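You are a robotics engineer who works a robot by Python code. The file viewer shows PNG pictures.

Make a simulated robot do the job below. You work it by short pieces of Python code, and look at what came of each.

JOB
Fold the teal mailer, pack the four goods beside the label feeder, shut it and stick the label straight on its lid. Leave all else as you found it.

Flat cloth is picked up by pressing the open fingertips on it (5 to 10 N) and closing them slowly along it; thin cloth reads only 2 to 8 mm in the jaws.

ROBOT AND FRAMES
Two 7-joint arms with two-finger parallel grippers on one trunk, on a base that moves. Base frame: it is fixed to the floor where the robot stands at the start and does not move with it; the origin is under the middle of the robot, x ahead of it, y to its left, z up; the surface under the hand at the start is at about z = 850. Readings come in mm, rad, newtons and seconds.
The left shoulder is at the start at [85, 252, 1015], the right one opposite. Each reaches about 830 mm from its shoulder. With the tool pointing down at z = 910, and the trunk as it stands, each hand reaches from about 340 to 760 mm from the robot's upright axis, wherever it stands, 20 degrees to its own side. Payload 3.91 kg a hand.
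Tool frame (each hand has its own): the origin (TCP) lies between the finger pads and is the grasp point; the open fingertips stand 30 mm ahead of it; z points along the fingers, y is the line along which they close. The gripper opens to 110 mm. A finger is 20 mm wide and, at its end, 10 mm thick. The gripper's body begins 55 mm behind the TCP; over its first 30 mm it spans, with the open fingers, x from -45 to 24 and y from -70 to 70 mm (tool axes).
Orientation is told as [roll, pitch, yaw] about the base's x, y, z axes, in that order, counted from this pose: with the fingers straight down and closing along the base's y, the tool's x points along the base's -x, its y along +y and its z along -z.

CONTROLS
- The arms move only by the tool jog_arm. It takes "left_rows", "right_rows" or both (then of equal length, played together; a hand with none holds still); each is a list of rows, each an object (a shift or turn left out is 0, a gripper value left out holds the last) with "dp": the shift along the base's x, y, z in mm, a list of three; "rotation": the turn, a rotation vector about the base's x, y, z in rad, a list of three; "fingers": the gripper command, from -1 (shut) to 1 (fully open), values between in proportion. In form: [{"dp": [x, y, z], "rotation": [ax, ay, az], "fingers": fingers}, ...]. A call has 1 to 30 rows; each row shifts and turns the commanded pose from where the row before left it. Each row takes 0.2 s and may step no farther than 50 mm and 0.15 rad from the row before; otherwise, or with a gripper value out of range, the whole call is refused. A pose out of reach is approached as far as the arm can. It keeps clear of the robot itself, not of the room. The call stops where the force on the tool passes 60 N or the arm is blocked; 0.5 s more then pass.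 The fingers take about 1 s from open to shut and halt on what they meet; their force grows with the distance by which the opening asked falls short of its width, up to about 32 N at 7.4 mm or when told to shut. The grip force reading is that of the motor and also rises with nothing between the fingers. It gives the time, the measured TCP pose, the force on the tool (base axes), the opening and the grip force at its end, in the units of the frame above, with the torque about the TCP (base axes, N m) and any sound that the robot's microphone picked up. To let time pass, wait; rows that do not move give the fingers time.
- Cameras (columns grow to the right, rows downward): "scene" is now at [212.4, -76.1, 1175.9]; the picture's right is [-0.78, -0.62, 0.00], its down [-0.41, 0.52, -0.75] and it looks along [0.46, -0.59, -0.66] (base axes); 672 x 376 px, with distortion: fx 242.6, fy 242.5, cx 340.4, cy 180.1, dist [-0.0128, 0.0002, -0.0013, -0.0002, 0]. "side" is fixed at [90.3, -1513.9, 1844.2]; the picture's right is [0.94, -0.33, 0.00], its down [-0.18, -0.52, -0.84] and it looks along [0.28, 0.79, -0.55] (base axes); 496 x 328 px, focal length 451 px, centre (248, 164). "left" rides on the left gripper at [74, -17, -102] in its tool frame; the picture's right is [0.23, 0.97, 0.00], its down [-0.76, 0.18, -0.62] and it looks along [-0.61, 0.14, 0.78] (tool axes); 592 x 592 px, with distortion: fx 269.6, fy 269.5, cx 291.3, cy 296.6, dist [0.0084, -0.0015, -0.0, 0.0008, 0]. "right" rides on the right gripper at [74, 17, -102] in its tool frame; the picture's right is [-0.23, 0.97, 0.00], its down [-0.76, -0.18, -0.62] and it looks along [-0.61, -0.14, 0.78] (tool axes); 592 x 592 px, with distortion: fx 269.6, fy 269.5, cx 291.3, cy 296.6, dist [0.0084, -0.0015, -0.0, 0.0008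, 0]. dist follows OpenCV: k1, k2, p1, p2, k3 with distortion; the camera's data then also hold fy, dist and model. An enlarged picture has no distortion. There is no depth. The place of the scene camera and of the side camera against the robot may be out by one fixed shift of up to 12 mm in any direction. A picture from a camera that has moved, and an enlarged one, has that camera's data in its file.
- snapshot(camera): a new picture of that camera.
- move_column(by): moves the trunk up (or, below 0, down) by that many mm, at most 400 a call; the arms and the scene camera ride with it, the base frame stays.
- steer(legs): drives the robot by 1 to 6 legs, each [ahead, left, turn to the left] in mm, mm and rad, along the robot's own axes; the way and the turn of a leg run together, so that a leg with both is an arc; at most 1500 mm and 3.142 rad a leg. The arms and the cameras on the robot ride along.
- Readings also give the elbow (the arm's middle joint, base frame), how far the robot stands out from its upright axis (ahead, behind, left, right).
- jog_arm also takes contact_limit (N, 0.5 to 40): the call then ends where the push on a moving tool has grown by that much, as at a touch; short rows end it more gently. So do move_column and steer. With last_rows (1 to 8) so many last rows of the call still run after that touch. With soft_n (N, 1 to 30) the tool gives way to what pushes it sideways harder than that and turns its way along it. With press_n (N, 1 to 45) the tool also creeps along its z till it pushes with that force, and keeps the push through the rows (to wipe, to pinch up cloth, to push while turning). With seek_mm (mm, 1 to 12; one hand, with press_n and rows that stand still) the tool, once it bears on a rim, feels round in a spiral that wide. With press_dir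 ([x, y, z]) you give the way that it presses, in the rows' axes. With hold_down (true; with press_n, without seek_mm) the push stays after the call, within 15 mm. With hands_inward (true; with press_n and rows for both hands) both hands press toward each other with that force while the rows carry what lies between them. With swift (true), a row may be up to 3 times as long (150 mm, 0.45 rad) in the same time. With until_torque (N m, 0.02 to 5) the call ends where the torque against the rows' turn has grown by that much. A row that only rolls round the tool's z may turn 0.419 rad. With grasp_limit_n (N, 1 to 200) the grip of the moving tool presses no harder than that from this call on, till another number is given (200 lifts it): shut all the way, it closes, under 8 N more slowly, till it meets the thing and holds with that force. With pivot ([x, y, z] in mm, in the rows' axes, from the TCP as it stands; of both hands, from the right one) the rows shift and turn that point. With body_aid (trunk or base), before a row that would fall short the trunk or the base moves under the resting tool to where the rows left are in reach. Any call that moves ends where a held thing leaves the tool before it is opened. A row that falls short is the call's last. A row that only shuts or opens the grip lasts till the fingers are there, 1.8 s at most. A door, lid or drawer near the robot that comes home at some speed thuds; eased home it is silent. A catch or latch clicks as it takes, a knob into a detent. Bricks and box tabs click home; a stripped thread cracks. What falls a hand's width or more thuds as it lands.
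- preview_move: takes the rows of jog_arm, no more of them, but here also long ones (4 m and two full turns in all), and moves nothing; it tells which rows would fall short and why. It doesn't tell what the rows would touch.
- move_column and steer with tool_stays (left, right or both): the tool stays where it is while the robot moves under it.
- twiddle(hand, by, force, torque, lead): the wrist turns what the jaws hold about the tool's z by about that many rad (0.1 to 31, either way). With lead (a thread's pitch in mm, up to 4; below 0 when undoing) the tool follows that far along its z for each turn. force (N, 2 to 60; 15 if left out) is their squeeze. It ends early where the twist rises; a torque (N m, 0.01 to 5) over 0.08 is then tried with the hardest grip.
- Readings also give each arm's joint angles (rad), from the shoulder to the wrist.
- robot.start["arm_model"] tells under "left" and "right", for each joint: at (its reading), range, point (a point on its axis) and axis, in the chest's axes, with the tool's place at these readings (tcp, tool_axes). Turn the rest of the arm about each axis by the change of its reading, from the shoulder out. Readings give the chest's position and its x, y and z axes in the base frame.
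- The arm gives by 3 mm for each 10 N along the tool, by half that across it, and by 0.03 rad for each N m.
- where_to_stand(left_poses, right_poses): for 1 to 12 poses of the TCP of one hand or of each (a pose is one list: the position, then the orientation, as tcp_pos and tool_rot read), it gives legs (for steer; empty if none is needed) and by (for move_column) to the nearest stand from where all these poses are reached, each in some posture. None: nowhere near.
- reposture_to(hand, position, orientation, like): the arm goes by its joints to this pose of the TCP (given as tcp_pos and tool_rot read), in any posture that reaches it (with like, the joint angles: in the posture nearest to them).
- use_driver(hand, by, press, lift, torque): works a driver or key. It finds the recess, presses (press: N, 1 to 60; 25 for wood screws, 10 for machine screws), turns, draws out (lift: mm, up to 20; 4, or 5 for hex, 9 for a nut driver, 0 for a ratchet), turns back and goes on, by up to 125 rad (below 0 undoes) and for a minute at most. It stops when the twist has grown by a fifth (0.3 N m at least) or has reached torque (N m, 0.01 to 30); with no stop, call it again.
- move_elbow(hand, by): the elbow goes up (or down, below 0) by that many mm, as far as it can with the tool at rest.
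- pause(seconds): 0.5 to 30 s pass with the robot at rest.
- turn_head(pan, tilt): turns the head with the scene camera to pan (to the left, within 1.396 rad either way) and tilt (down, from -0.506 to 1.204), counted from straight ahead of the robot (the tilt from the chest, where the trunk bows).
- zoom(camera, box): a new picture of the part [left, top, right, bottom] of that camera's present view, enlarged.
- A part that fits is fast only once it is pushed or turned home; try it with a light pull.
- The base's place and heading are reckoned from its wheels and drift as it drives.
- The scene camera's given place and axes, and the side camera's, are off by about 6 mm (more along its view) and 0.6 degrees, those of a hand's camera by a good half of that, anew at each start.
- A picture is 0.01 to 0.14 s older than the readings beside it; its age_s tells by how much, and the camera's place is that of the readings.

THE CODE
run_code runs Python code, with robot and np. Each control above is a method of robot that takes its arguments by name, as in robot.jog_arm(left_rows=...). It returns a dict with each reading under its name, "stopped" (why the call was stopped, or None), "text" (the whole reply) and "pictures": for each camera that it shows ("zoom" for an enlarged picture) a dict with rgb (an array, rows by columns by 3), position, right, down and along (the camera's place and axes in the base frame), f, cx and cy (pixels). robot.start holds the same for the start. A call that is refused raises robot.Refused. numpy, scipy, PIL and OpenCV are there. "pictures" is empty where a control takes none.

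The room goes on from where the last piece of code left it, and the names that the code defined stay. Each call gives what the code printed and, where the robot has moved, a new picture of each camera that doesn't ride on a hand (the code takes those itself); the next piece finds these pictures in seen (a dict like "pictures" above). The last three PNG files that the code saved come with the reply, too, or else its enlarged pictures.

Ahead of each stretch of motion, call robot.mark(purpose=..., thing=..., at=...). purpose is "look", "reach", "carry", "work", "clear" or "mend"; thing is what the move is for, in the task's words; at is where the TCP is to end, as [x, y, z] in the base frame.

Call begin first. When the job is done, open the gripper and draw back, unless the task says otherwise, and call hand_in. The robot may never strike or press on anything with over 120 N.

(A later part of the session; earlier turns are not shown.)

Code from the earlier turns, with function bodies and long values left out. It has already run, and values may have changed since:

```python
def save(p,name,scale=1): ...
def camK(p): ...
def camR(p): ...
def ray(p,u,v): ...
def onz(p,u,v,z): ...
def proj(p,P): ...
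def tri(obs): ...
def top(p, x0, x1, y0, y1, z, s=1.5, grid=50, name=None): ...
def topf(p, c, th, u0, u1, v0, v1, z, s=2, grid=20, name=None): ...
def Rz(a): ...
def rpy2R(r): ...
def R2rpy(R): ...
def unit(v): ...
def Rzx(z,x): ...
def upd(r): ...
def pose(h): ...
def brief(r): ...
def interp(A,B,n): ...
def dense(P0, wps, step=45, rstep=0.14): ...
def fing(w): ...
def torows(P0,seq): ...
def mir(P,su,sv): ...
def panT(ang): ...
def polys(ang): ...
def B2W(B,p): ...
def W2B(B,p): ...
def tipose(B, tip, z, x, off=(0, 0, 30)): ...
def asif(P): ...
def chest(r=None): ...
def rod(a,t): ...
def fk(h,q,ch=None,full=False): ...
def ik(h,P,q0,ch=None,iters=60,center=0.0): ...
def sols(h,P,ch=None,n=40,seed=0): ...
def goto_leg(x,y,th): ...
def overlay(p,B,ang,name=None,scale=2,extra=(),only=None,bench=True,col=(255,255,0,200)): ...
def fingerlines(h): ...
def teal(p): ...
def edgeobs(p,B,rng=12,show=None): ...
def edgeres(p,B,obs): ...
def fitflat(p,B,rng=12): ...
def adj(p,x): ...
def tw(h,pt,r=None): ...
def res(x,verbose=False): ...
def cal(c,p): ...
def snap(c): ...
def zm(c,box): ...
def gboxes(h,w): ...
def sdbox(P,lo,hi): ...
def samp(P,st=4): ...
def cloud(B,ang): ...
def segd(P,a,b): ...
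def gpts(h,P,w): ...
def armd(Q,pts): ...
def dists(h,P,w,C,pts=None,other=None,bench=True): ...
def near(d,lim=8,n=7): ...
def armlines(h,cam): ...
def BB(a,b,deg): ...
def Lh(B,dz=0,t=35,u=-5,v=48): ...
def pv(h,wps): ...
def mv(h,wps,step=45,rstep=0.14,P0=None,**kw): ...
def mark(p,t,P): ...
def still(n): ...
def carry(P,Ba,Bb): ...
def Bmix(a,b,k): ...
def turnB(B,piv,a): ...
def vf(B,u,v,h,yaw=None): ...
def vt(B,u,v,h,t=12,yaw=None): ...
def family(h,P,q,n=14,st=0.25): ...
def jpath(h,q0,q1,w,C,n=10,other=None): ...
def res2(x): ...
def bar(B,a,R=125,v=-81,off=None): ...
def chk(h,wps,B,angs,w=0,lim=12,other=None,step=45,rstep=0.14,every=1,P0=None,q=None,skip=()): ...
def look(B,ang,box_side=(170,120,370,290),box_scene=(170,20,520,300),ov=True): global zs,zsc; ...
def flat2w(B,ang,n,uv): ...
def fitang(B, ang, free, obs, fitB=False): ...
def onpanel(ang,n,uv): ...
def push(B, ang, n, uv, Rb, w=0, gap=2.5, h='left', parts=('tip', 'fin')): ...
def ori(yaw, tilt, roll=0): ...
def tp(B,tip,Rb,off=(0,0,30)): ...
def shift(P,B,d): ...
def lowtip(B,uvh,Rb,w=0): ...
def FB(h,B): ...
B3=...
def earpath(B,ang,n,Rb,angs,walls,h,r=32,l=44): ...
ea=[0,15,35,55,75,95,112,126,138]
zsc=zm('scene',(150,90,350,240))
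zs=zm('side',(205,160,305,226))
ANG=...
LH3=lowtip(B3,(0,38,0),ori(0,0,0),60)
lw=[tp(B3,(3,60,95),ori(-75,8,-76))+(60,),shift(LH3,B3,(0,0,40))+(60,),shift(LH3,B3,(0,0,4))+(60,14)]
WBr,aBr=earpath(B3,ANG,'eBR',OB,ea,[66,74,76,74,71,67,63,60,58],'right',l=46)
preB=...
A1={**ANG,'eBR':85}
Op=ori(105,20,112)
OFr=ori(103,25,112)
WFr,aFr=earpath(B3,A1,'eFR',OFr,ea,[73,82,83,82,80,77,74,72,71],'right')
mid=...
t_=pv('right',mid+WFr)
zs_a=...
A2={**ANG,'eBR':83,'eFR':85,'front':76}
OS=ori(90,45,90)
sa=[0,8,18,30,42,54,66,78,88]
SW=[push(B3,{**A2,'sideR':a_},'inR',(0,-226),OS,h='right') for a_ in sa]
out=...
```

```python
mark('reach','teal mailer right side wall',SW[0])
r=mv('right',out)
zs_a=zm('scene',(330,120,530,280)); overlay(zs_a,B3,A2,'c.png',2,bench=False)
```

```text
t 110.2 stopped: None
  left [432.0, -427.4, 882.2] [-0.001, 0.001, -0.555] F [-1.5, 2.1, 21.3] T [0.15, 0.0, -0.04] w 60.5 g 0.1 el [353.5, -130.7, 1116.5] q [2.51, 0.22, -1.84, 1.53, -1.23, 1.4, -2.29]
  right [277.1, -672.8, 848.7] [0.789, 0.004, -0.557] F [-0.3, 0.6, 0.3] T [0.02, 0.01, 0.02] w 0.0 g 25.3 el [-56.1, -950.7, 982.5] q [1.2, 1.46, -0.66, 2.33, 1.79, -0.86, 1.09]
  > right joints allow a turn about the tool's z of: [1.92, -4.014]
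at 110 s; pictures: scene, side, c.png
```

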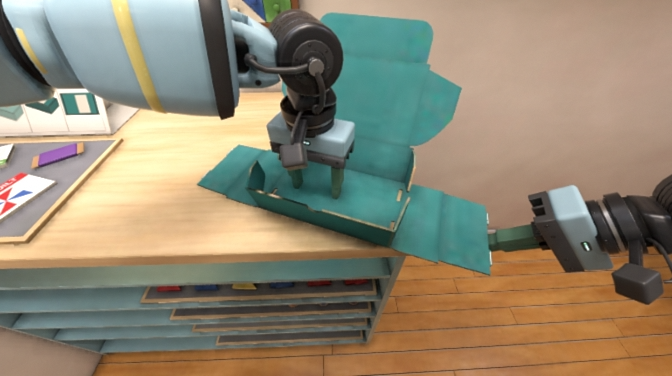

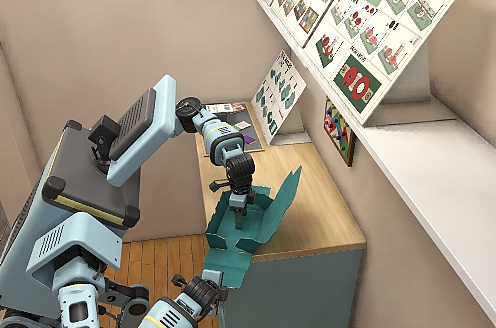

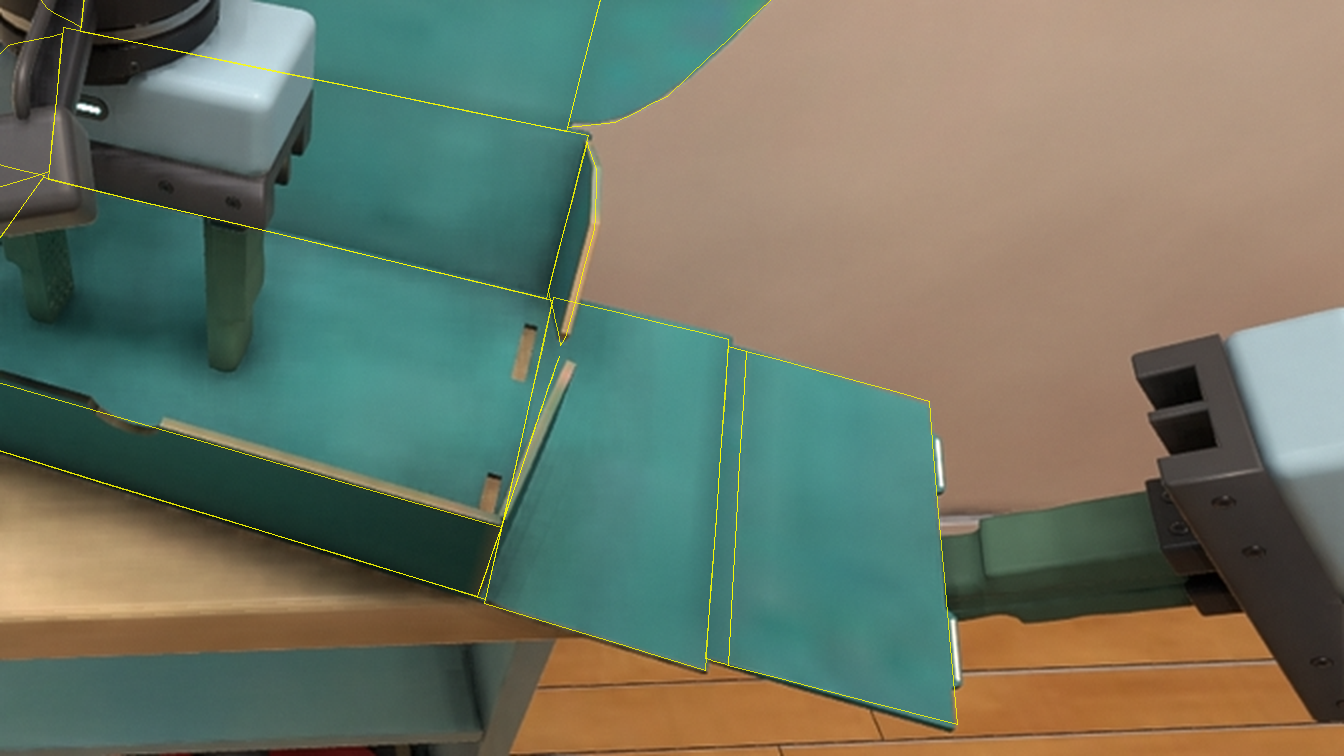

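```python
mark('work','teal mailer right side wall',SW[-1])
r=mv('right',SW[1:]); print(FB('right',B3))
A3={**A2,'sideR':88,'eBR':89,'eFR':89}
def look2(B,A,bs=(300,90,520,280),side=(175,170,305,290),cam='left'):
    global zs,zsc,hp
    zsc=zm('scene',bs); overlay(zsc,B,A,'a.png',2,bench=False)
    zs=zm('side',side); overlay(zs,B,A,'b.png',2,bench=False)
    if cam: hp=snap(cam); overlay(hp,B,A,'c.png',1.5,bench=False)
look2(B3,A3)
```

```text
t 112.2 stopped: None
  left [432.1, -427.4, 882.2] [0.001, 0.001, -0.555] F [-0.4, 3.0, 21.7] T [0.13, 0.01, -0.03] w 60.5 g 0.0 el [353.5, -130.7, 1116.5] q [2.51, 0.22, -1.84, 1.53, -1.23, 1.4, -2.29]
  right [339.3, -578.3, 987.1] [0.779, 0.0, -0.556] F [-0.2, -1.2, -0.8] T [0.01, 0.02, 0.0] w 0.0 g 25.5 el [120.1, -899.4, 948.0] q [1.78, 0.9, -0.71, 2.21, 1.66, -1.37, 1.62]
  > right joints allow a turn about the tool's z of: [1.396, -4.538]
[ 0.5 -1.1 -0.8]
at 112 s; pictures: scene, side, a.png, b.png, c.png
```

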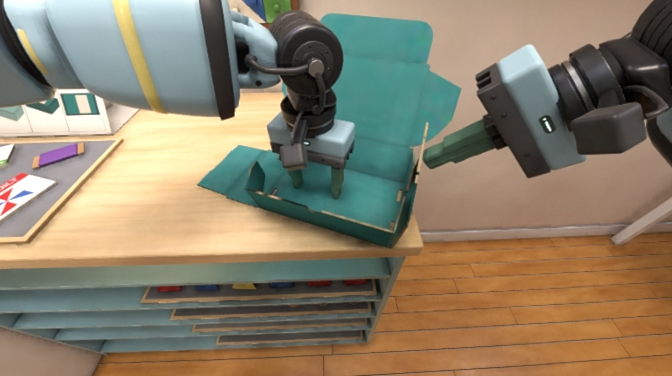

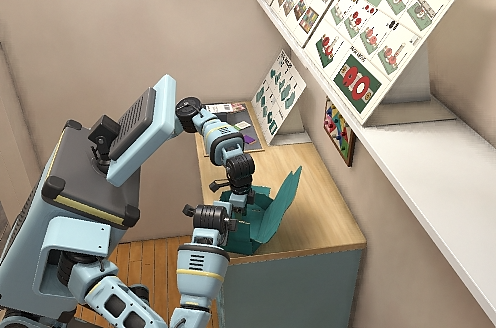

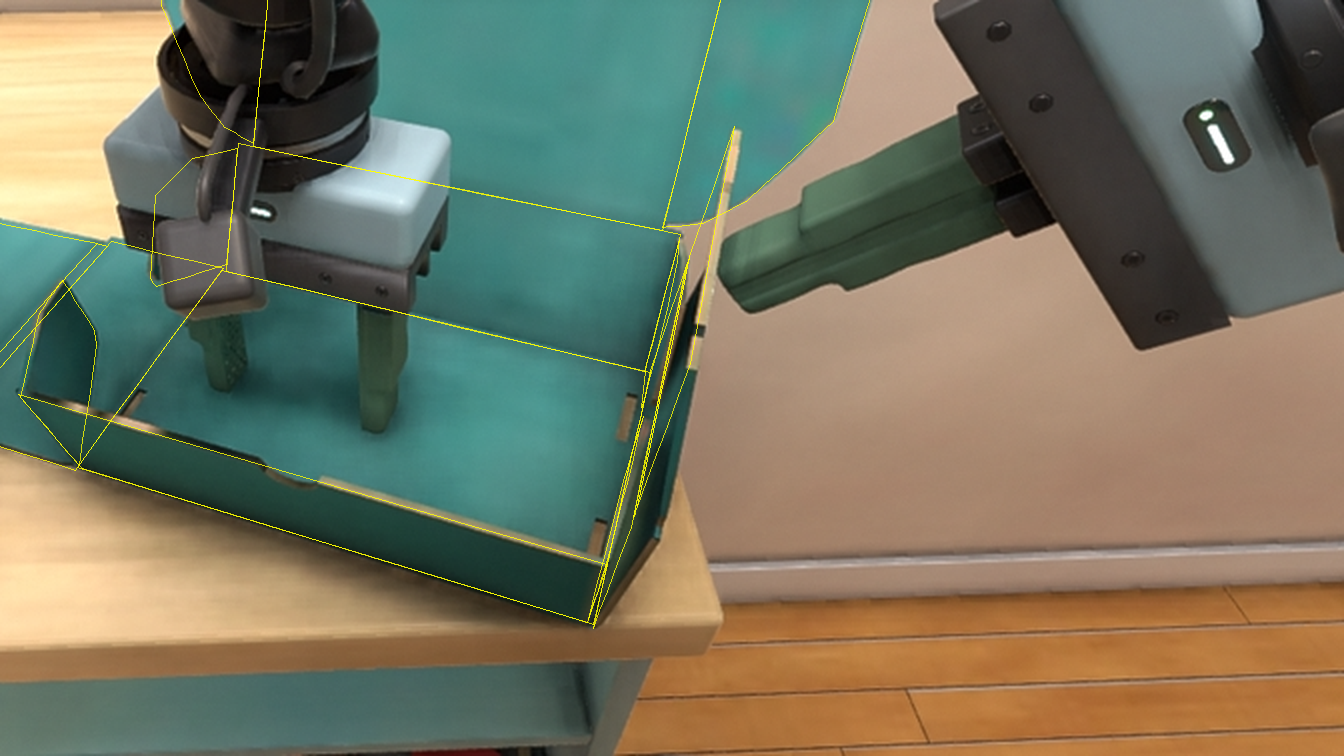

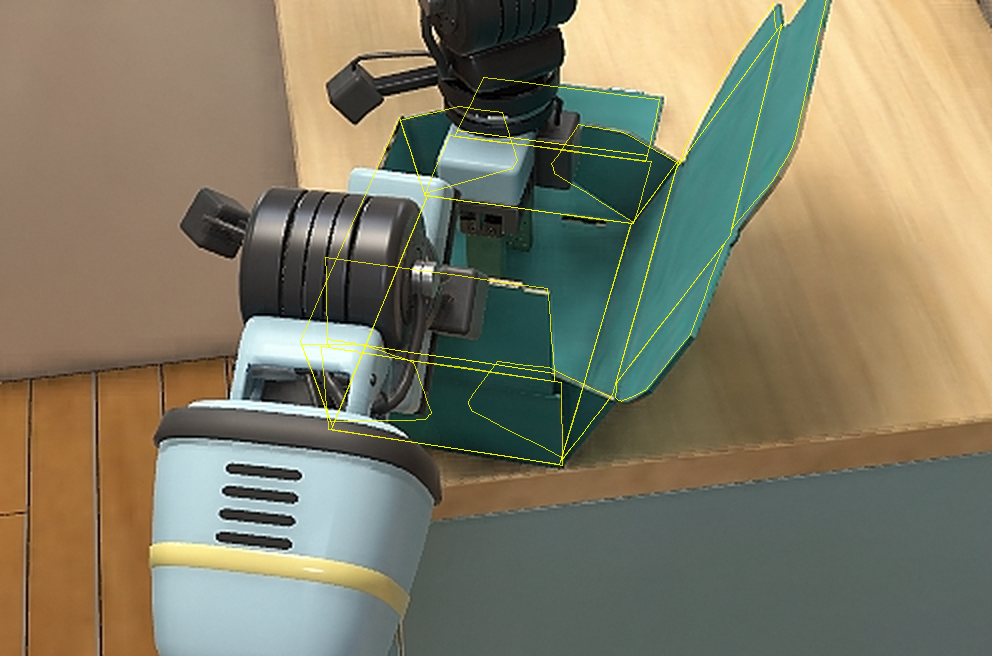

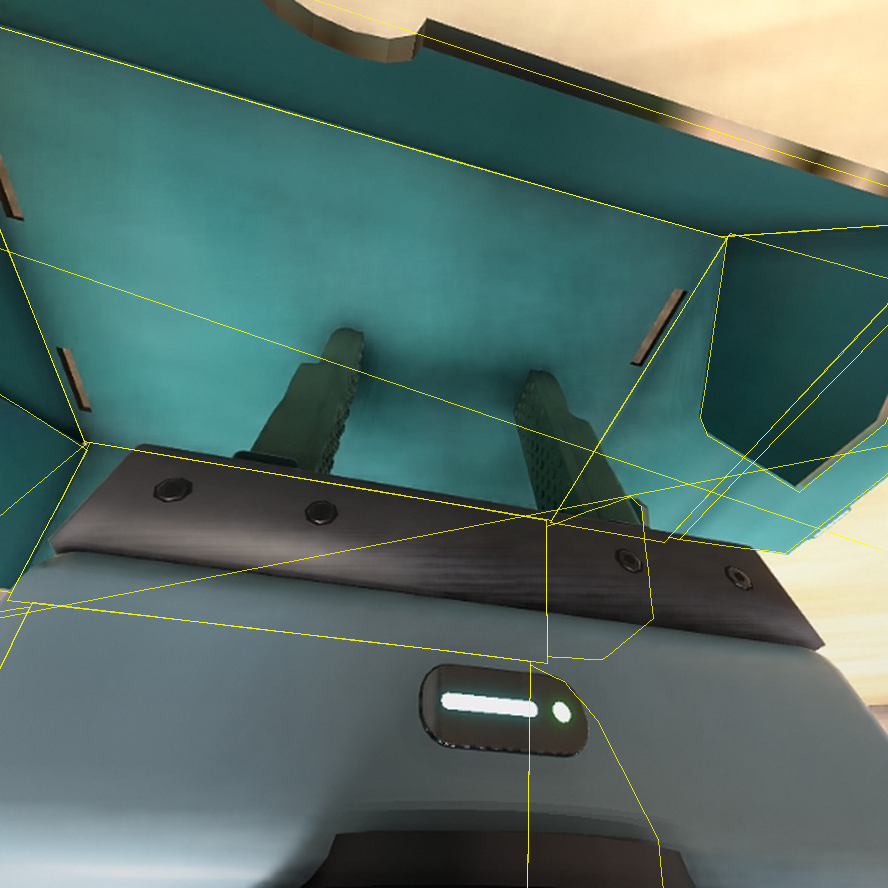

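```python
def rollA(A,s,th,root=92): return {**A,'side'+s:root,'strip'+s:th/2,'in'+s:th/2}
RW=[push(B3,rollA(A3,'R',th),'inR',(0,-226),OS,h='right') for th in (5,15,25,35,42)]
print([W2B(B3,P[0]+P[1]@[0,0,30]).round(0).tolist() for P in RW])
r=mv('right',RW); print(FB('right',B3))
look2(B3,rollA(A3,'R',42),cam='right')
```

```text
[[0.0, -106.0, 114.0], [0.0, -97.0, 112.0], [0.0, -87.0, 110.0], [0.0, -77.0, 108.0], [-0.0, -69.0, 107.0]]
t 113.5 stopped: None
  left [432.1, -427.4, 882.2] [0.001, 0.001, -0.555] F [-2.2, 2.8, 21.1] T [0.14, -0.01, -0.01] w 60.5 g 0.0 el [360.0, -131.2, 1114.6] q [2.52, 0.22, -1.84, 1.53, -1.23, 1.4, -2.29]
  right [366.8, -533.4, 978.7] [0.788, 0.003, -0.551] F [-1.3, -1.9, 0.4] T [-0.02, 0.0, -0.02] w 0.0 g 25.4 el [159.8, -871.9, 946.1] q [1.84, 0.76, -0.82, 2.14, 1.55, -1.35, 1.67]
  > right joints allow a turn about the tool's z of: [1.222, -4.538]
[-0.1 -2.3  0.4]
at 114 s; pictures: scene, side, a.png, b.png, c.png
```

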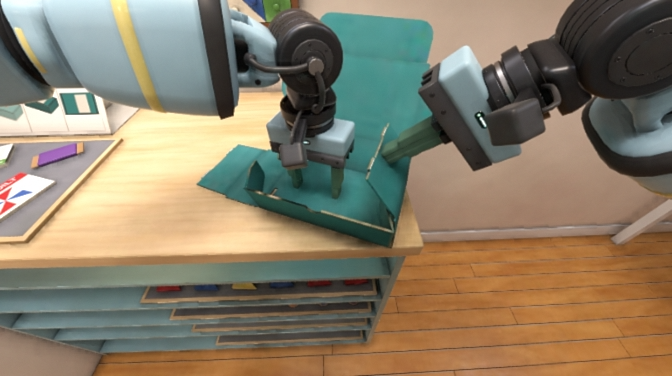

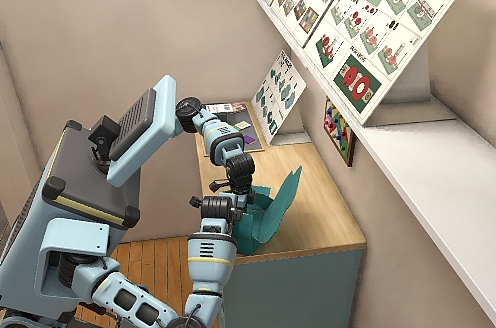

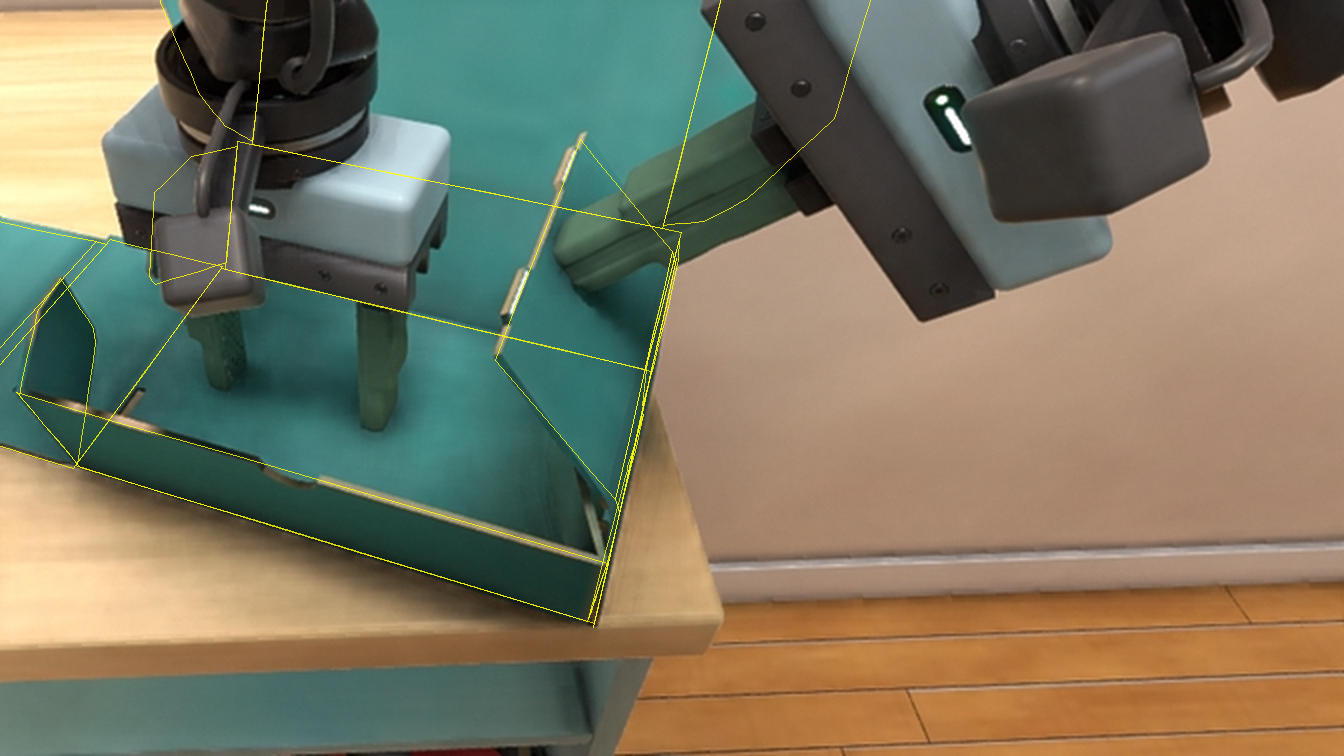

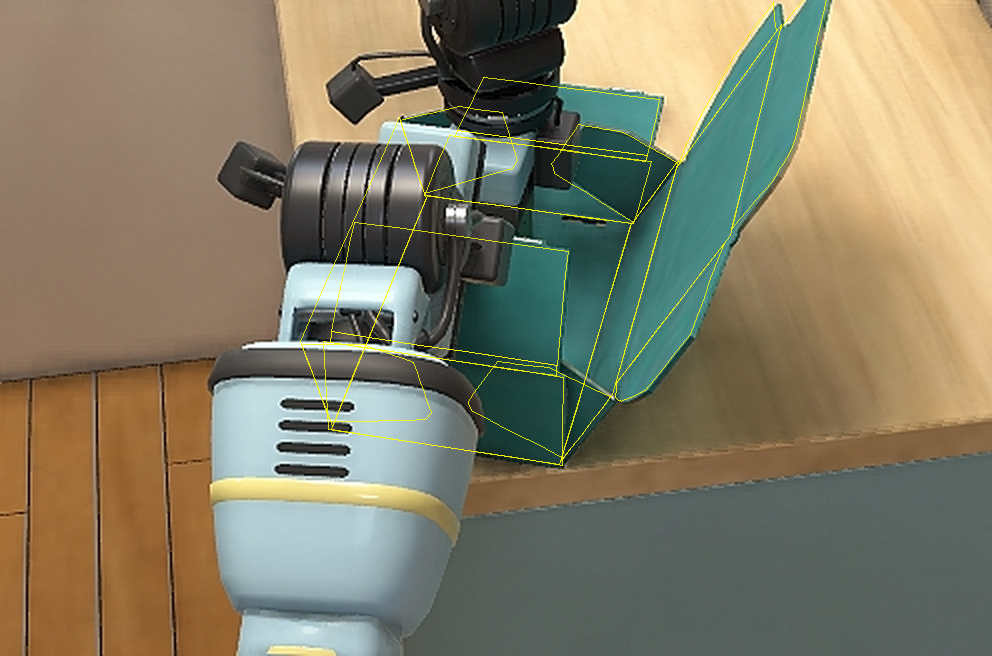

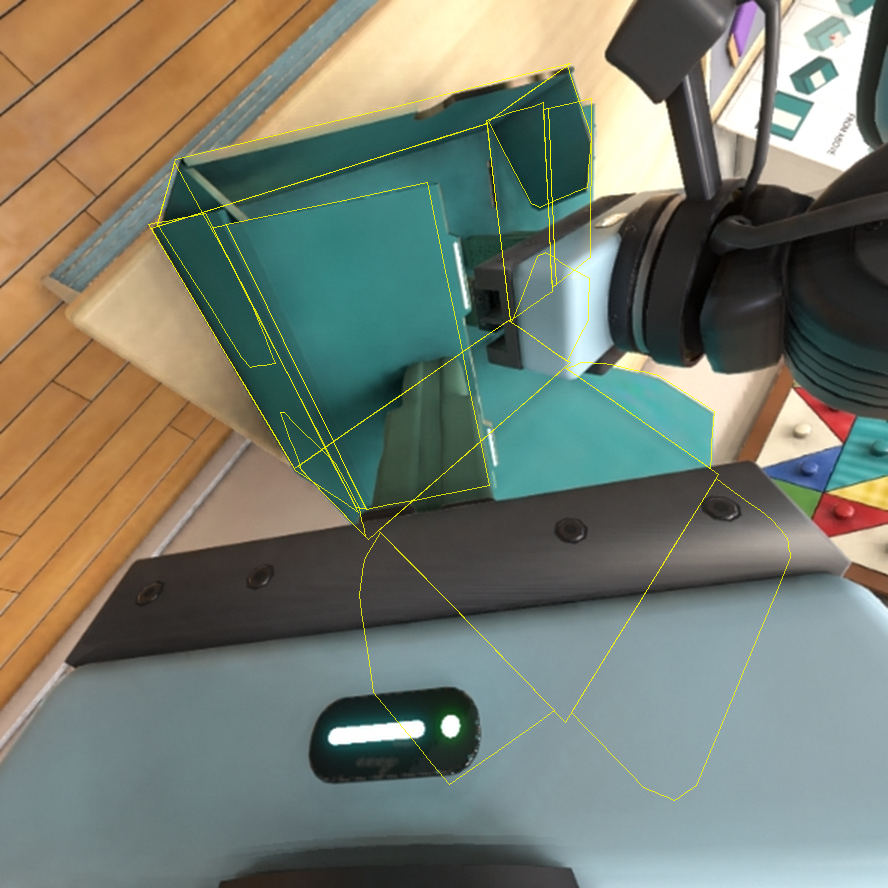

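```python
z=zm('right',[80,90,240,250]); save(z,'a.png',1.6)
z=zm('side',[235,215,275,250]); save(z,'b.png',2.2)
z=zm('scene',[360,195,430,250]); save(z,'c.png',1.6)
```

```text
at 114 s; pictures: a.png, b.png, c.png
```

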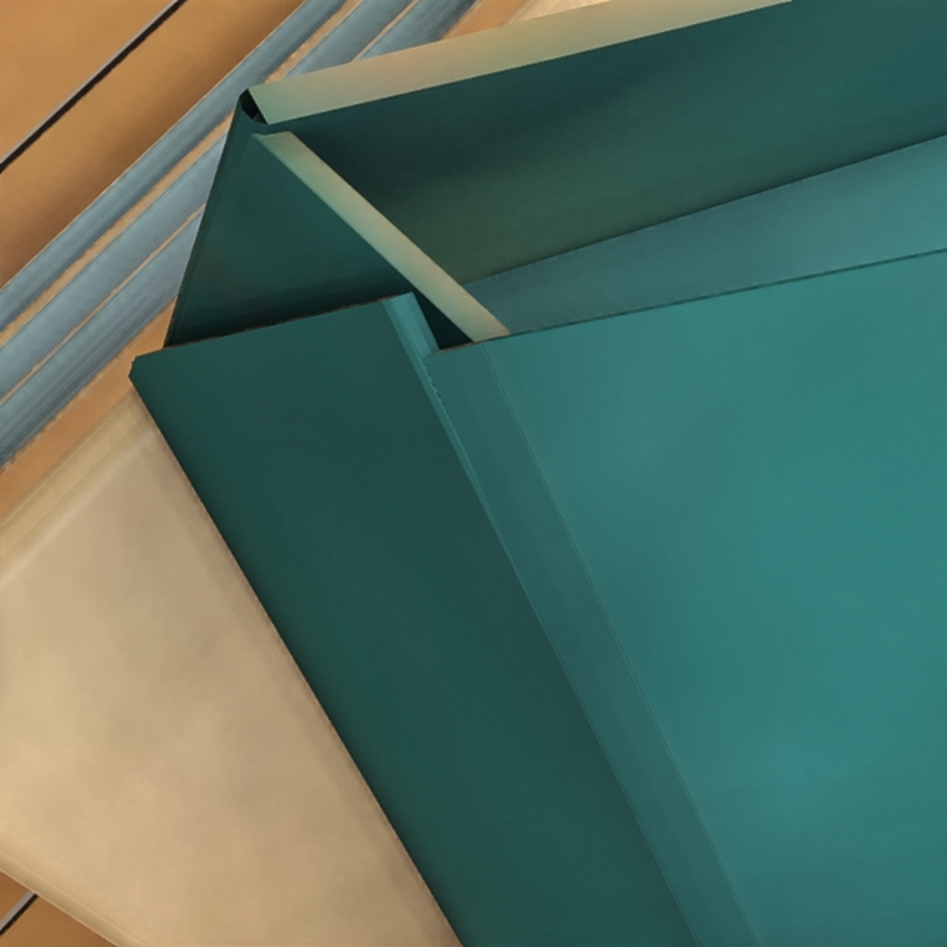

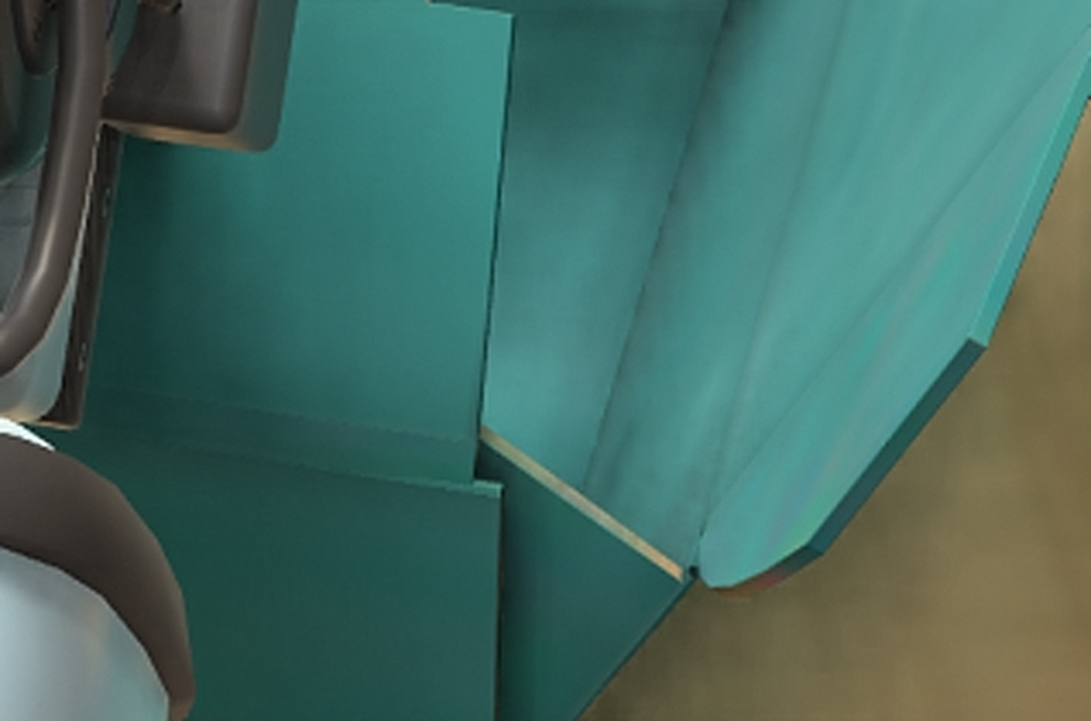

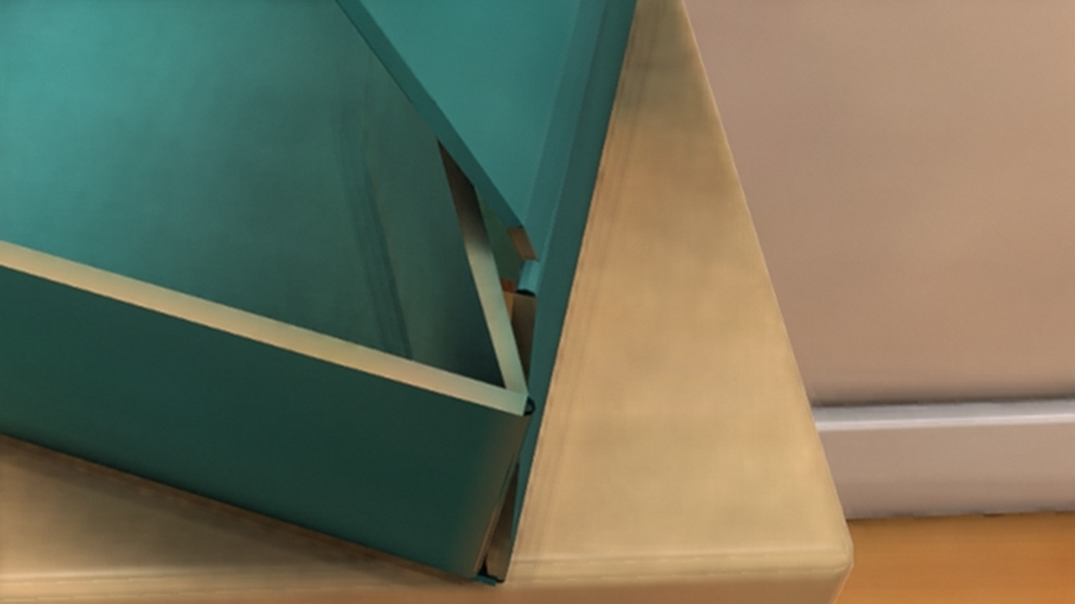

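```python
RB=[push(B3,rollA(A3,'R',th,root),'inR',(0,-226),OS,h='right',gap=3) for th,root in ((28,90),(18,82),(15,70),(13,58),(12,47))]
print([W2B(B3,P[0]+P[1]@[0,0,30]).round(0).tolist() for P in RB])
mark('clear','teal mailer right side wall',RB[-1])
r=mv('right',RB); print(FB('right',B3))
look2(B3,rollA(A2,'R',13,52),bs=(180,90,520,290),cam='right')
```

```text
[[0.0, -89.0, 110.0], [-0.0, -115.0, 113.0], [0.0, -143.0, 109.0], [0.0, -168.0, 100.0], [0.0, -188.0, 87.0]]
t 115.3 stopped: None
  left [432.1, -427.4, 882.2] [-0.001, 0.001, -0.555] F [-2.0, 2.6, 22.1] T [0.23, -0.03, 0.0] w 60.5 g 0.1 el [360.0, -131.2, 1114.6] q [2.52, 0.22, -1.84, 1.53, -1.23, 1.4, -2.29]
  right [304.2, -634.2, 960.6] [0.781, -0.006, -0.557] F [0.5, -1.1, 0.0] T [-0.02, 0.01, 0.01] w 0.0 g 25.0 el [34.2, -934.2, 954.0] q [1.6, 1.17, -0.6, 2.29, 1.79, -1.26, 1.43]
  > right joints allow a turn about the tool's z of: [1.571, -4.363]
[ 1.  -0.7  0. ]
at 115 s; pictures: scene, side, a.png, b.png, c.png
```

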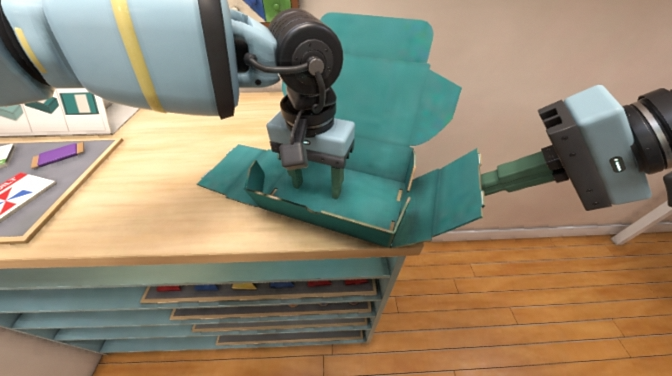

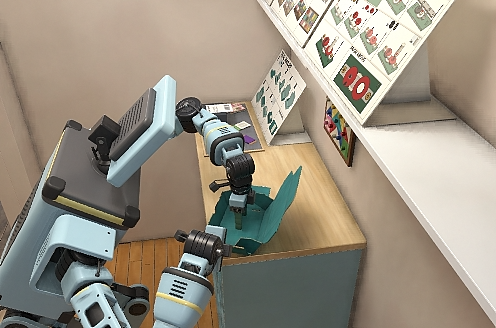

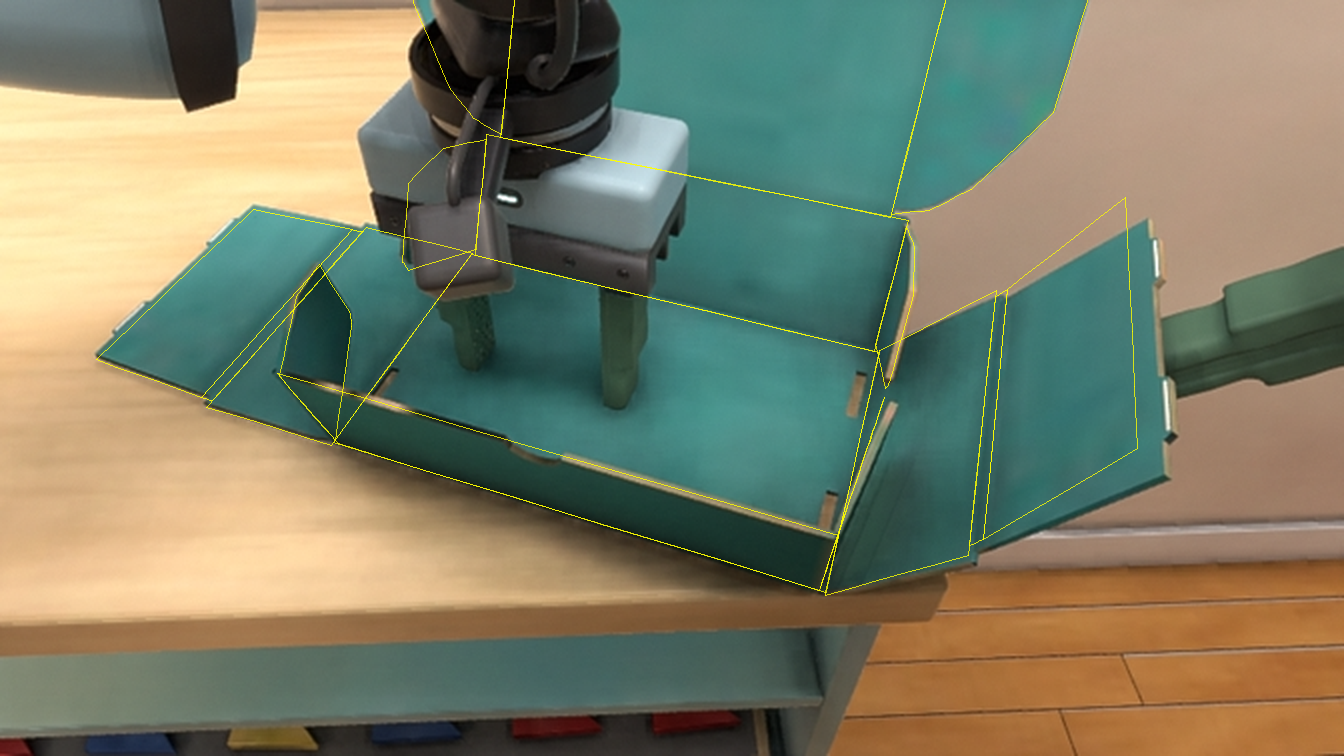

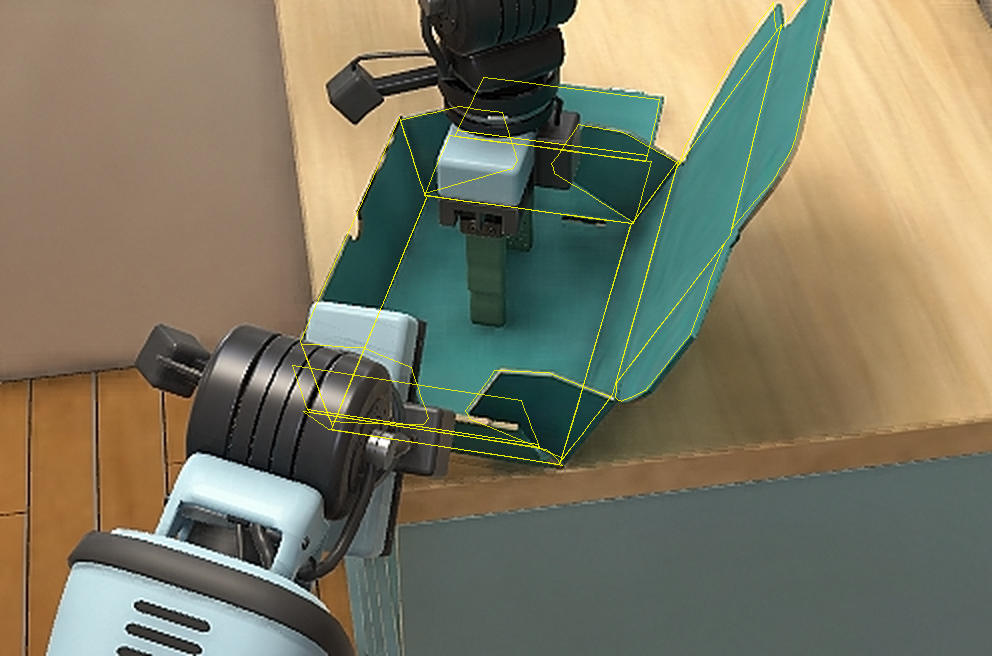

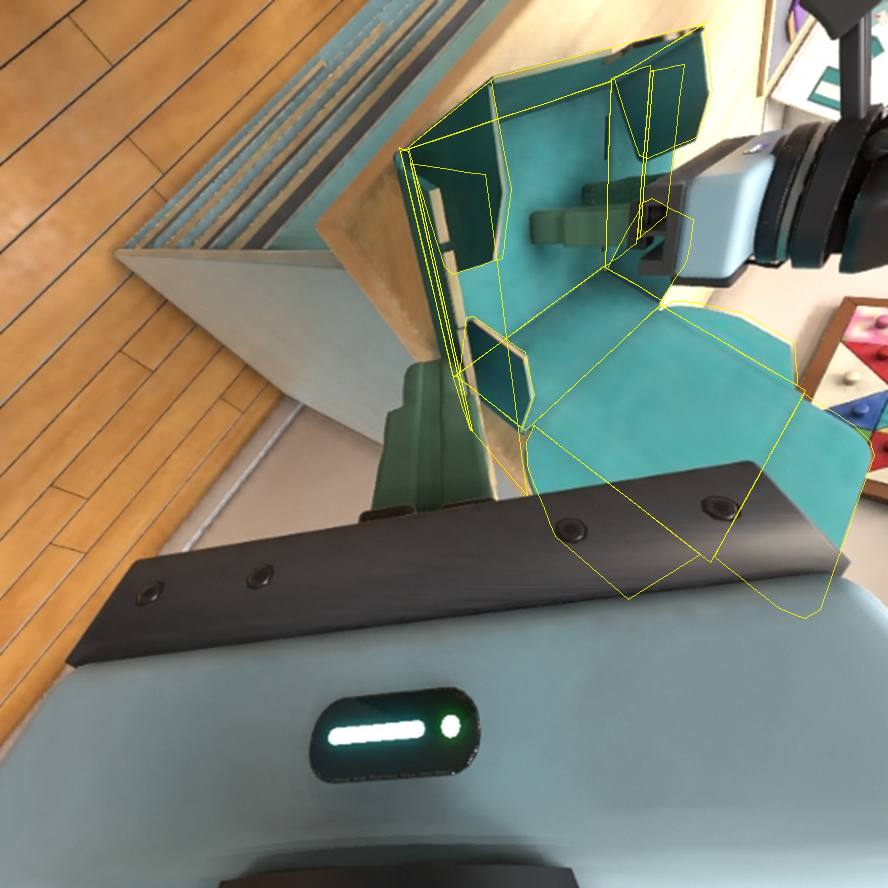

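```python
A4={**A2,'sideR':48,'stripR':5,'inR':5,'eFR':80,'eBR':82}
OL=ori(90,0,0); print(OL[:,0].round(2),OL[:,1].round(2))
lw=[shift(pose('left'),B3,(0,0,45))+(60,),tp(B3,(2,55,88),ori(35,0,0))+(75,),tp(B3,(4,113,82),OL)+(90,)]
print(pv('left',lw)); _=chk('left',lw,B3,A4,w=60,other=('right',pose('right'),0),lim=14,every=2)
mark('reach','teal mailer left ears',tp(B3,(4,113,68),OL))
r=mv('left',lw)
hp=snap('left'); overlay(hp,B3,A4,'c.png',1.8,bench=False,extra=fingerlines('left'))
zsc=zm('scene',(180,110,400,250)); overlay(zsc,B3,A4,'a.png',2,bench=False,extra=fingerlines('left'))
zs=zm('side',(205,160,305,226)); overlay(zs,B3,A4,'b.png',2,bench=False,extra=fingerlines('left'))
```

```text
[-0. -1.  0.] [-1.  0.  0.]
every row is in reach
1 [-0. 36. 45.] q [2.6, 0.2, -1.8, 1.5, -1.2, 1.5, -2.3]  
2 [ 0. 39. 54.] q [2.6, 0.2, -1.8, 1.5, -1.2, 1.5, -2.2]  
4 [ 1. 47. 71.] q [2.6, 0.2, -1.8, 1.5, -1.1, 1.5, -2.0]  
6 [ 2. 55. 88.] q [2.7, 0.2, -1.8, 1.4, -1.1, 1.5, -1.8]  
8 [ 3. 72. 86.] q [2.7, 0.3, -1.9, 1.4, -1.1, 1.5, -1.6]  
10 [ 3. 88. 85.] q [2.7, 0.3, -1.9, 1.4, -1.0, 1.5, -1.3]  
12 [  4. 105.  83.] q [2.7, 0.3, -2.0, 1.4, -1.0, 1.4, -1.1]  
13 [  4. 113.  82.] q [2.7, 0.3, -2.0, 1.4, -1.0, 1.4, -1.0]  tip-/eBL:13
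t 119.1 stopped: None
  left [475.2, -361.6, 953.9] [-0.002, 0.006, 1.009] F [0.1, 0.1, 0.6] T [0.0, 0.01, 0.03] w 90.5 g 0.1 el [335.3, -82.4, 1162.0] q [2.7, 0.34, -1.94, 1.47, -1.06, 1.45, -0.96]
  right [306.7, -635.2, 959.5] [0.783, -0.003, -0.555] F [0.4, 0.0, -0.4] T [-0.02, 0.03, -0.02] w 0.0 g 24.8 el [34.0, -938.6, 950.8] q [1.59, 1.17, -0.6, 2.29, 1.79, -1.25, 1.43]
  > left joints allow a turn about the tool's z of: [2.094, -4.189]
at 119 s; pictures: scene, side, c.png, a.png, b.png
```

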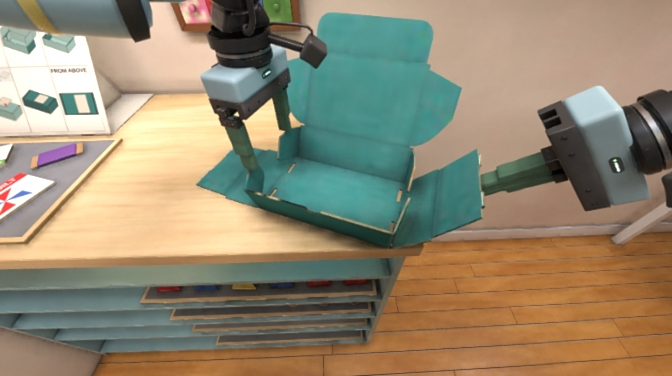

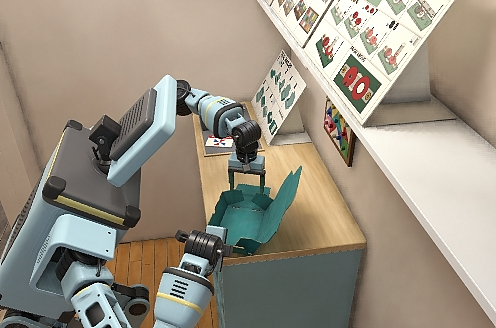

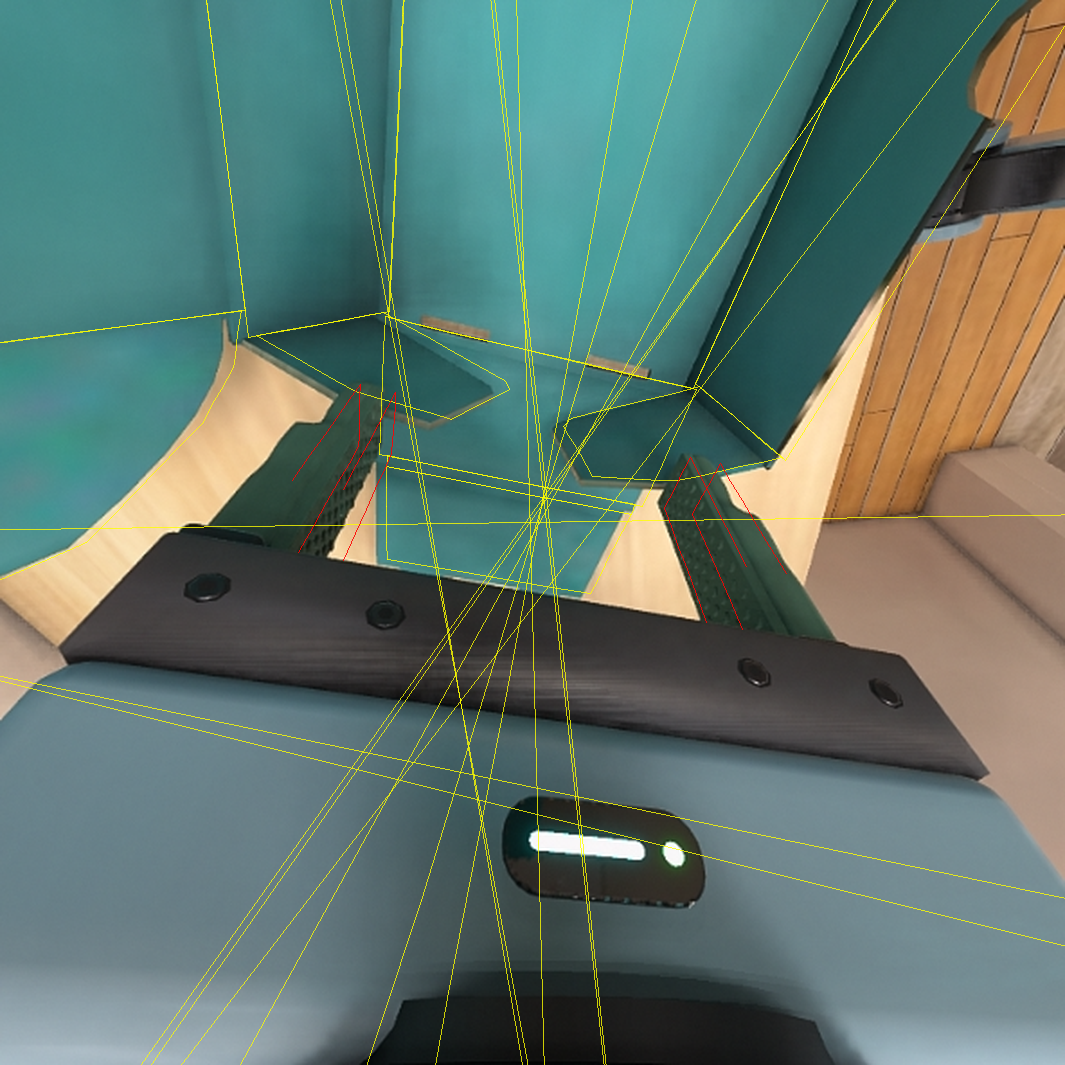

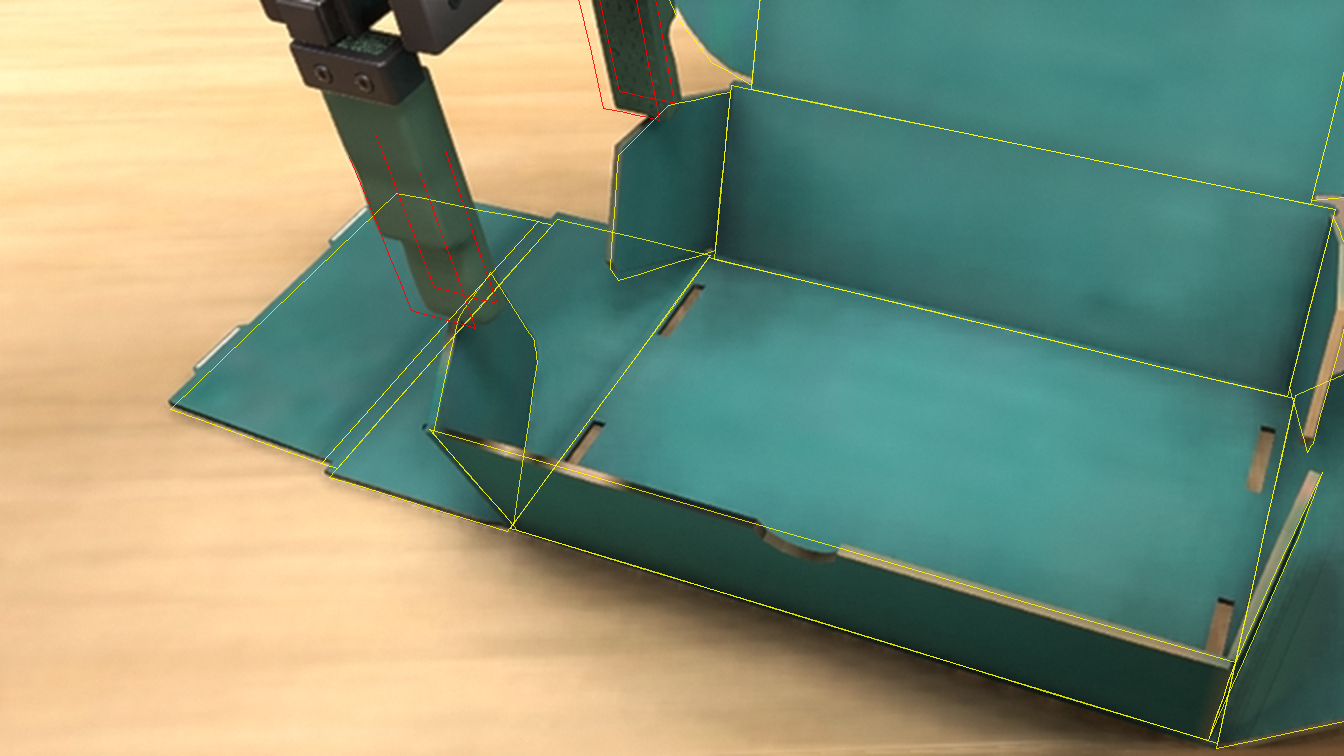

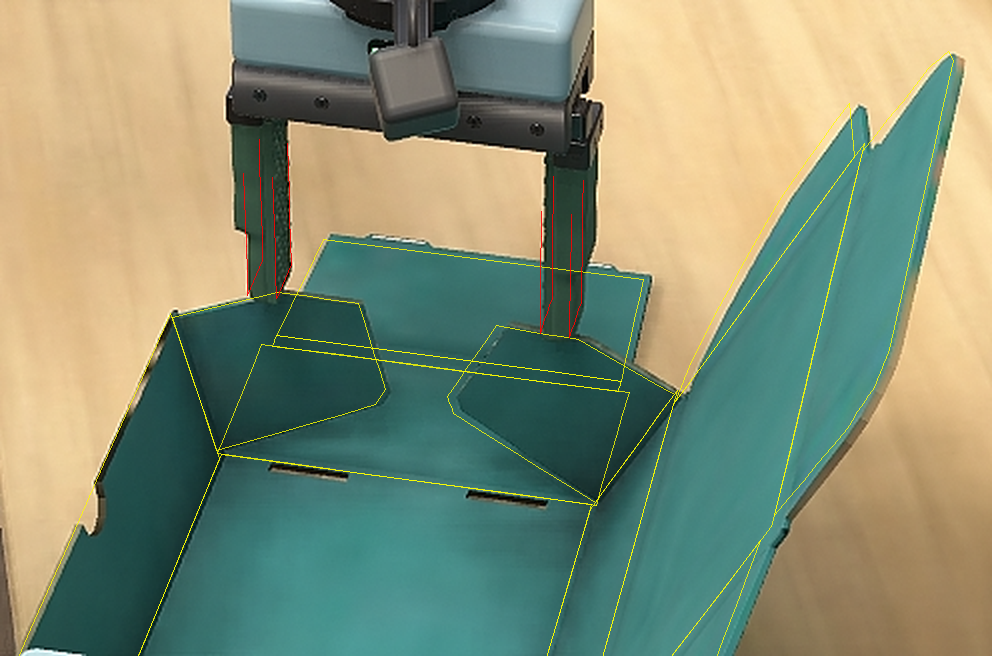

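```python
def earhold(pb,pf,h,v=114): return tp(B3,((pb+pf)/2,v,h),OL)+(pb-pf,)
st=[(54,-40,67.4),(49.5,-40,66.8),(45.5,-40,66.0),(42,-40,65.1),(38.6,-40,64.2),(35.5,-38,63.1),(32.5,-35.5,62.0),(29.6,-32.5,60.8),(27.3,-30,59.9),(25.4,-28,59.2)]
mark('work','teal mailer front and back walls',earhold(*st[-1])[:2])
r=mv('left',[earhold(54,-40,74),earhold(54,-40,70),earhold(*st[0])]); print(FB('left',B3),W2B(B3,tw('left',(0,0,30))).round(1))
CMD={'left':earhold(*st[0])[:2]}
r=mv('left',[earhold(*s_) for s_ in st[1:]],P0=CMD['left']); print(FB('left',B3),W2B(B3,tw('left',(0,0,30))).round(1))
A5={**A4,'front':88,'back':88}
hp=snap('right'); overlay(hp,B3,A5,'c.png',1.6,bench=False)
zsc=zm('scene',(180,90,520,290)); overlay(zsc,B3,A5,'a.png',2,bench=False)
zs=zm('side',(195,140,315,260)); overlay(zs,B3,A5,'b.png',2.4,bench=False)
```

```text
t 119.9 stopped: None
  left [480.5, -364.6, 949.6] [0.0, -0.001, 1.02] F [0.0, -0.1, 2.3] T [-0.08, -0.09, -0.01] w 94.3 g 0.0 el [337.3, -93.1, 1160.1] q [2.69, 0.32, -1.95, 1.45, -1.07, 1.45, -0.95]
  right [306.7, -635.1, 959.6] [0.783, -0.003, -0.555] F [0.7, 0.6, 0.0] T [0.01, -0.02, 0.01] w 0.0 g 25.0 el [34.0, -938.6, 950.8] q [1.59, 1.17, -0.6, 2.29, 1.79, -1.25, 1.43]
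  > left joints allow a turn about the tool's z of: [2.094, -4.189]
[ 0.1 -0.1  2.3] [  8.  114.4  67.6]
t 122.3 stopped: None
  left [471.3, -359.8, 942.9] [-0.004, -0.007, 1.019] F [-0.7, 0.7, 4.0] T [-0.03, -0.11, 0.01] w 52.9 g 0.0 el [333.1, -86.1, 1159.0] q [2.69, 0.35, -1.95, 1.51, -1.08, 1.43, -0.92]
  right [306.5, -635.1, 959.6] [0.783, -0.003, -0.555] F [0.0, 0.1, -0.3] T [0.0, 0.02, 0.03] w 0.0 g 24.8 el [34.0, -938.6, 950.8] q [1.59, 1.17, -0.6, 2.29, 1.79, -1.25, 1.43]
  > left joints allow a turn about the tool's z of: [2.094, -4.014]
[-1.   0.2  4. ] [ -2.2 113.9  60.9]
at 122 s; pictures: scene, side, c.png, a.png, b.png
```

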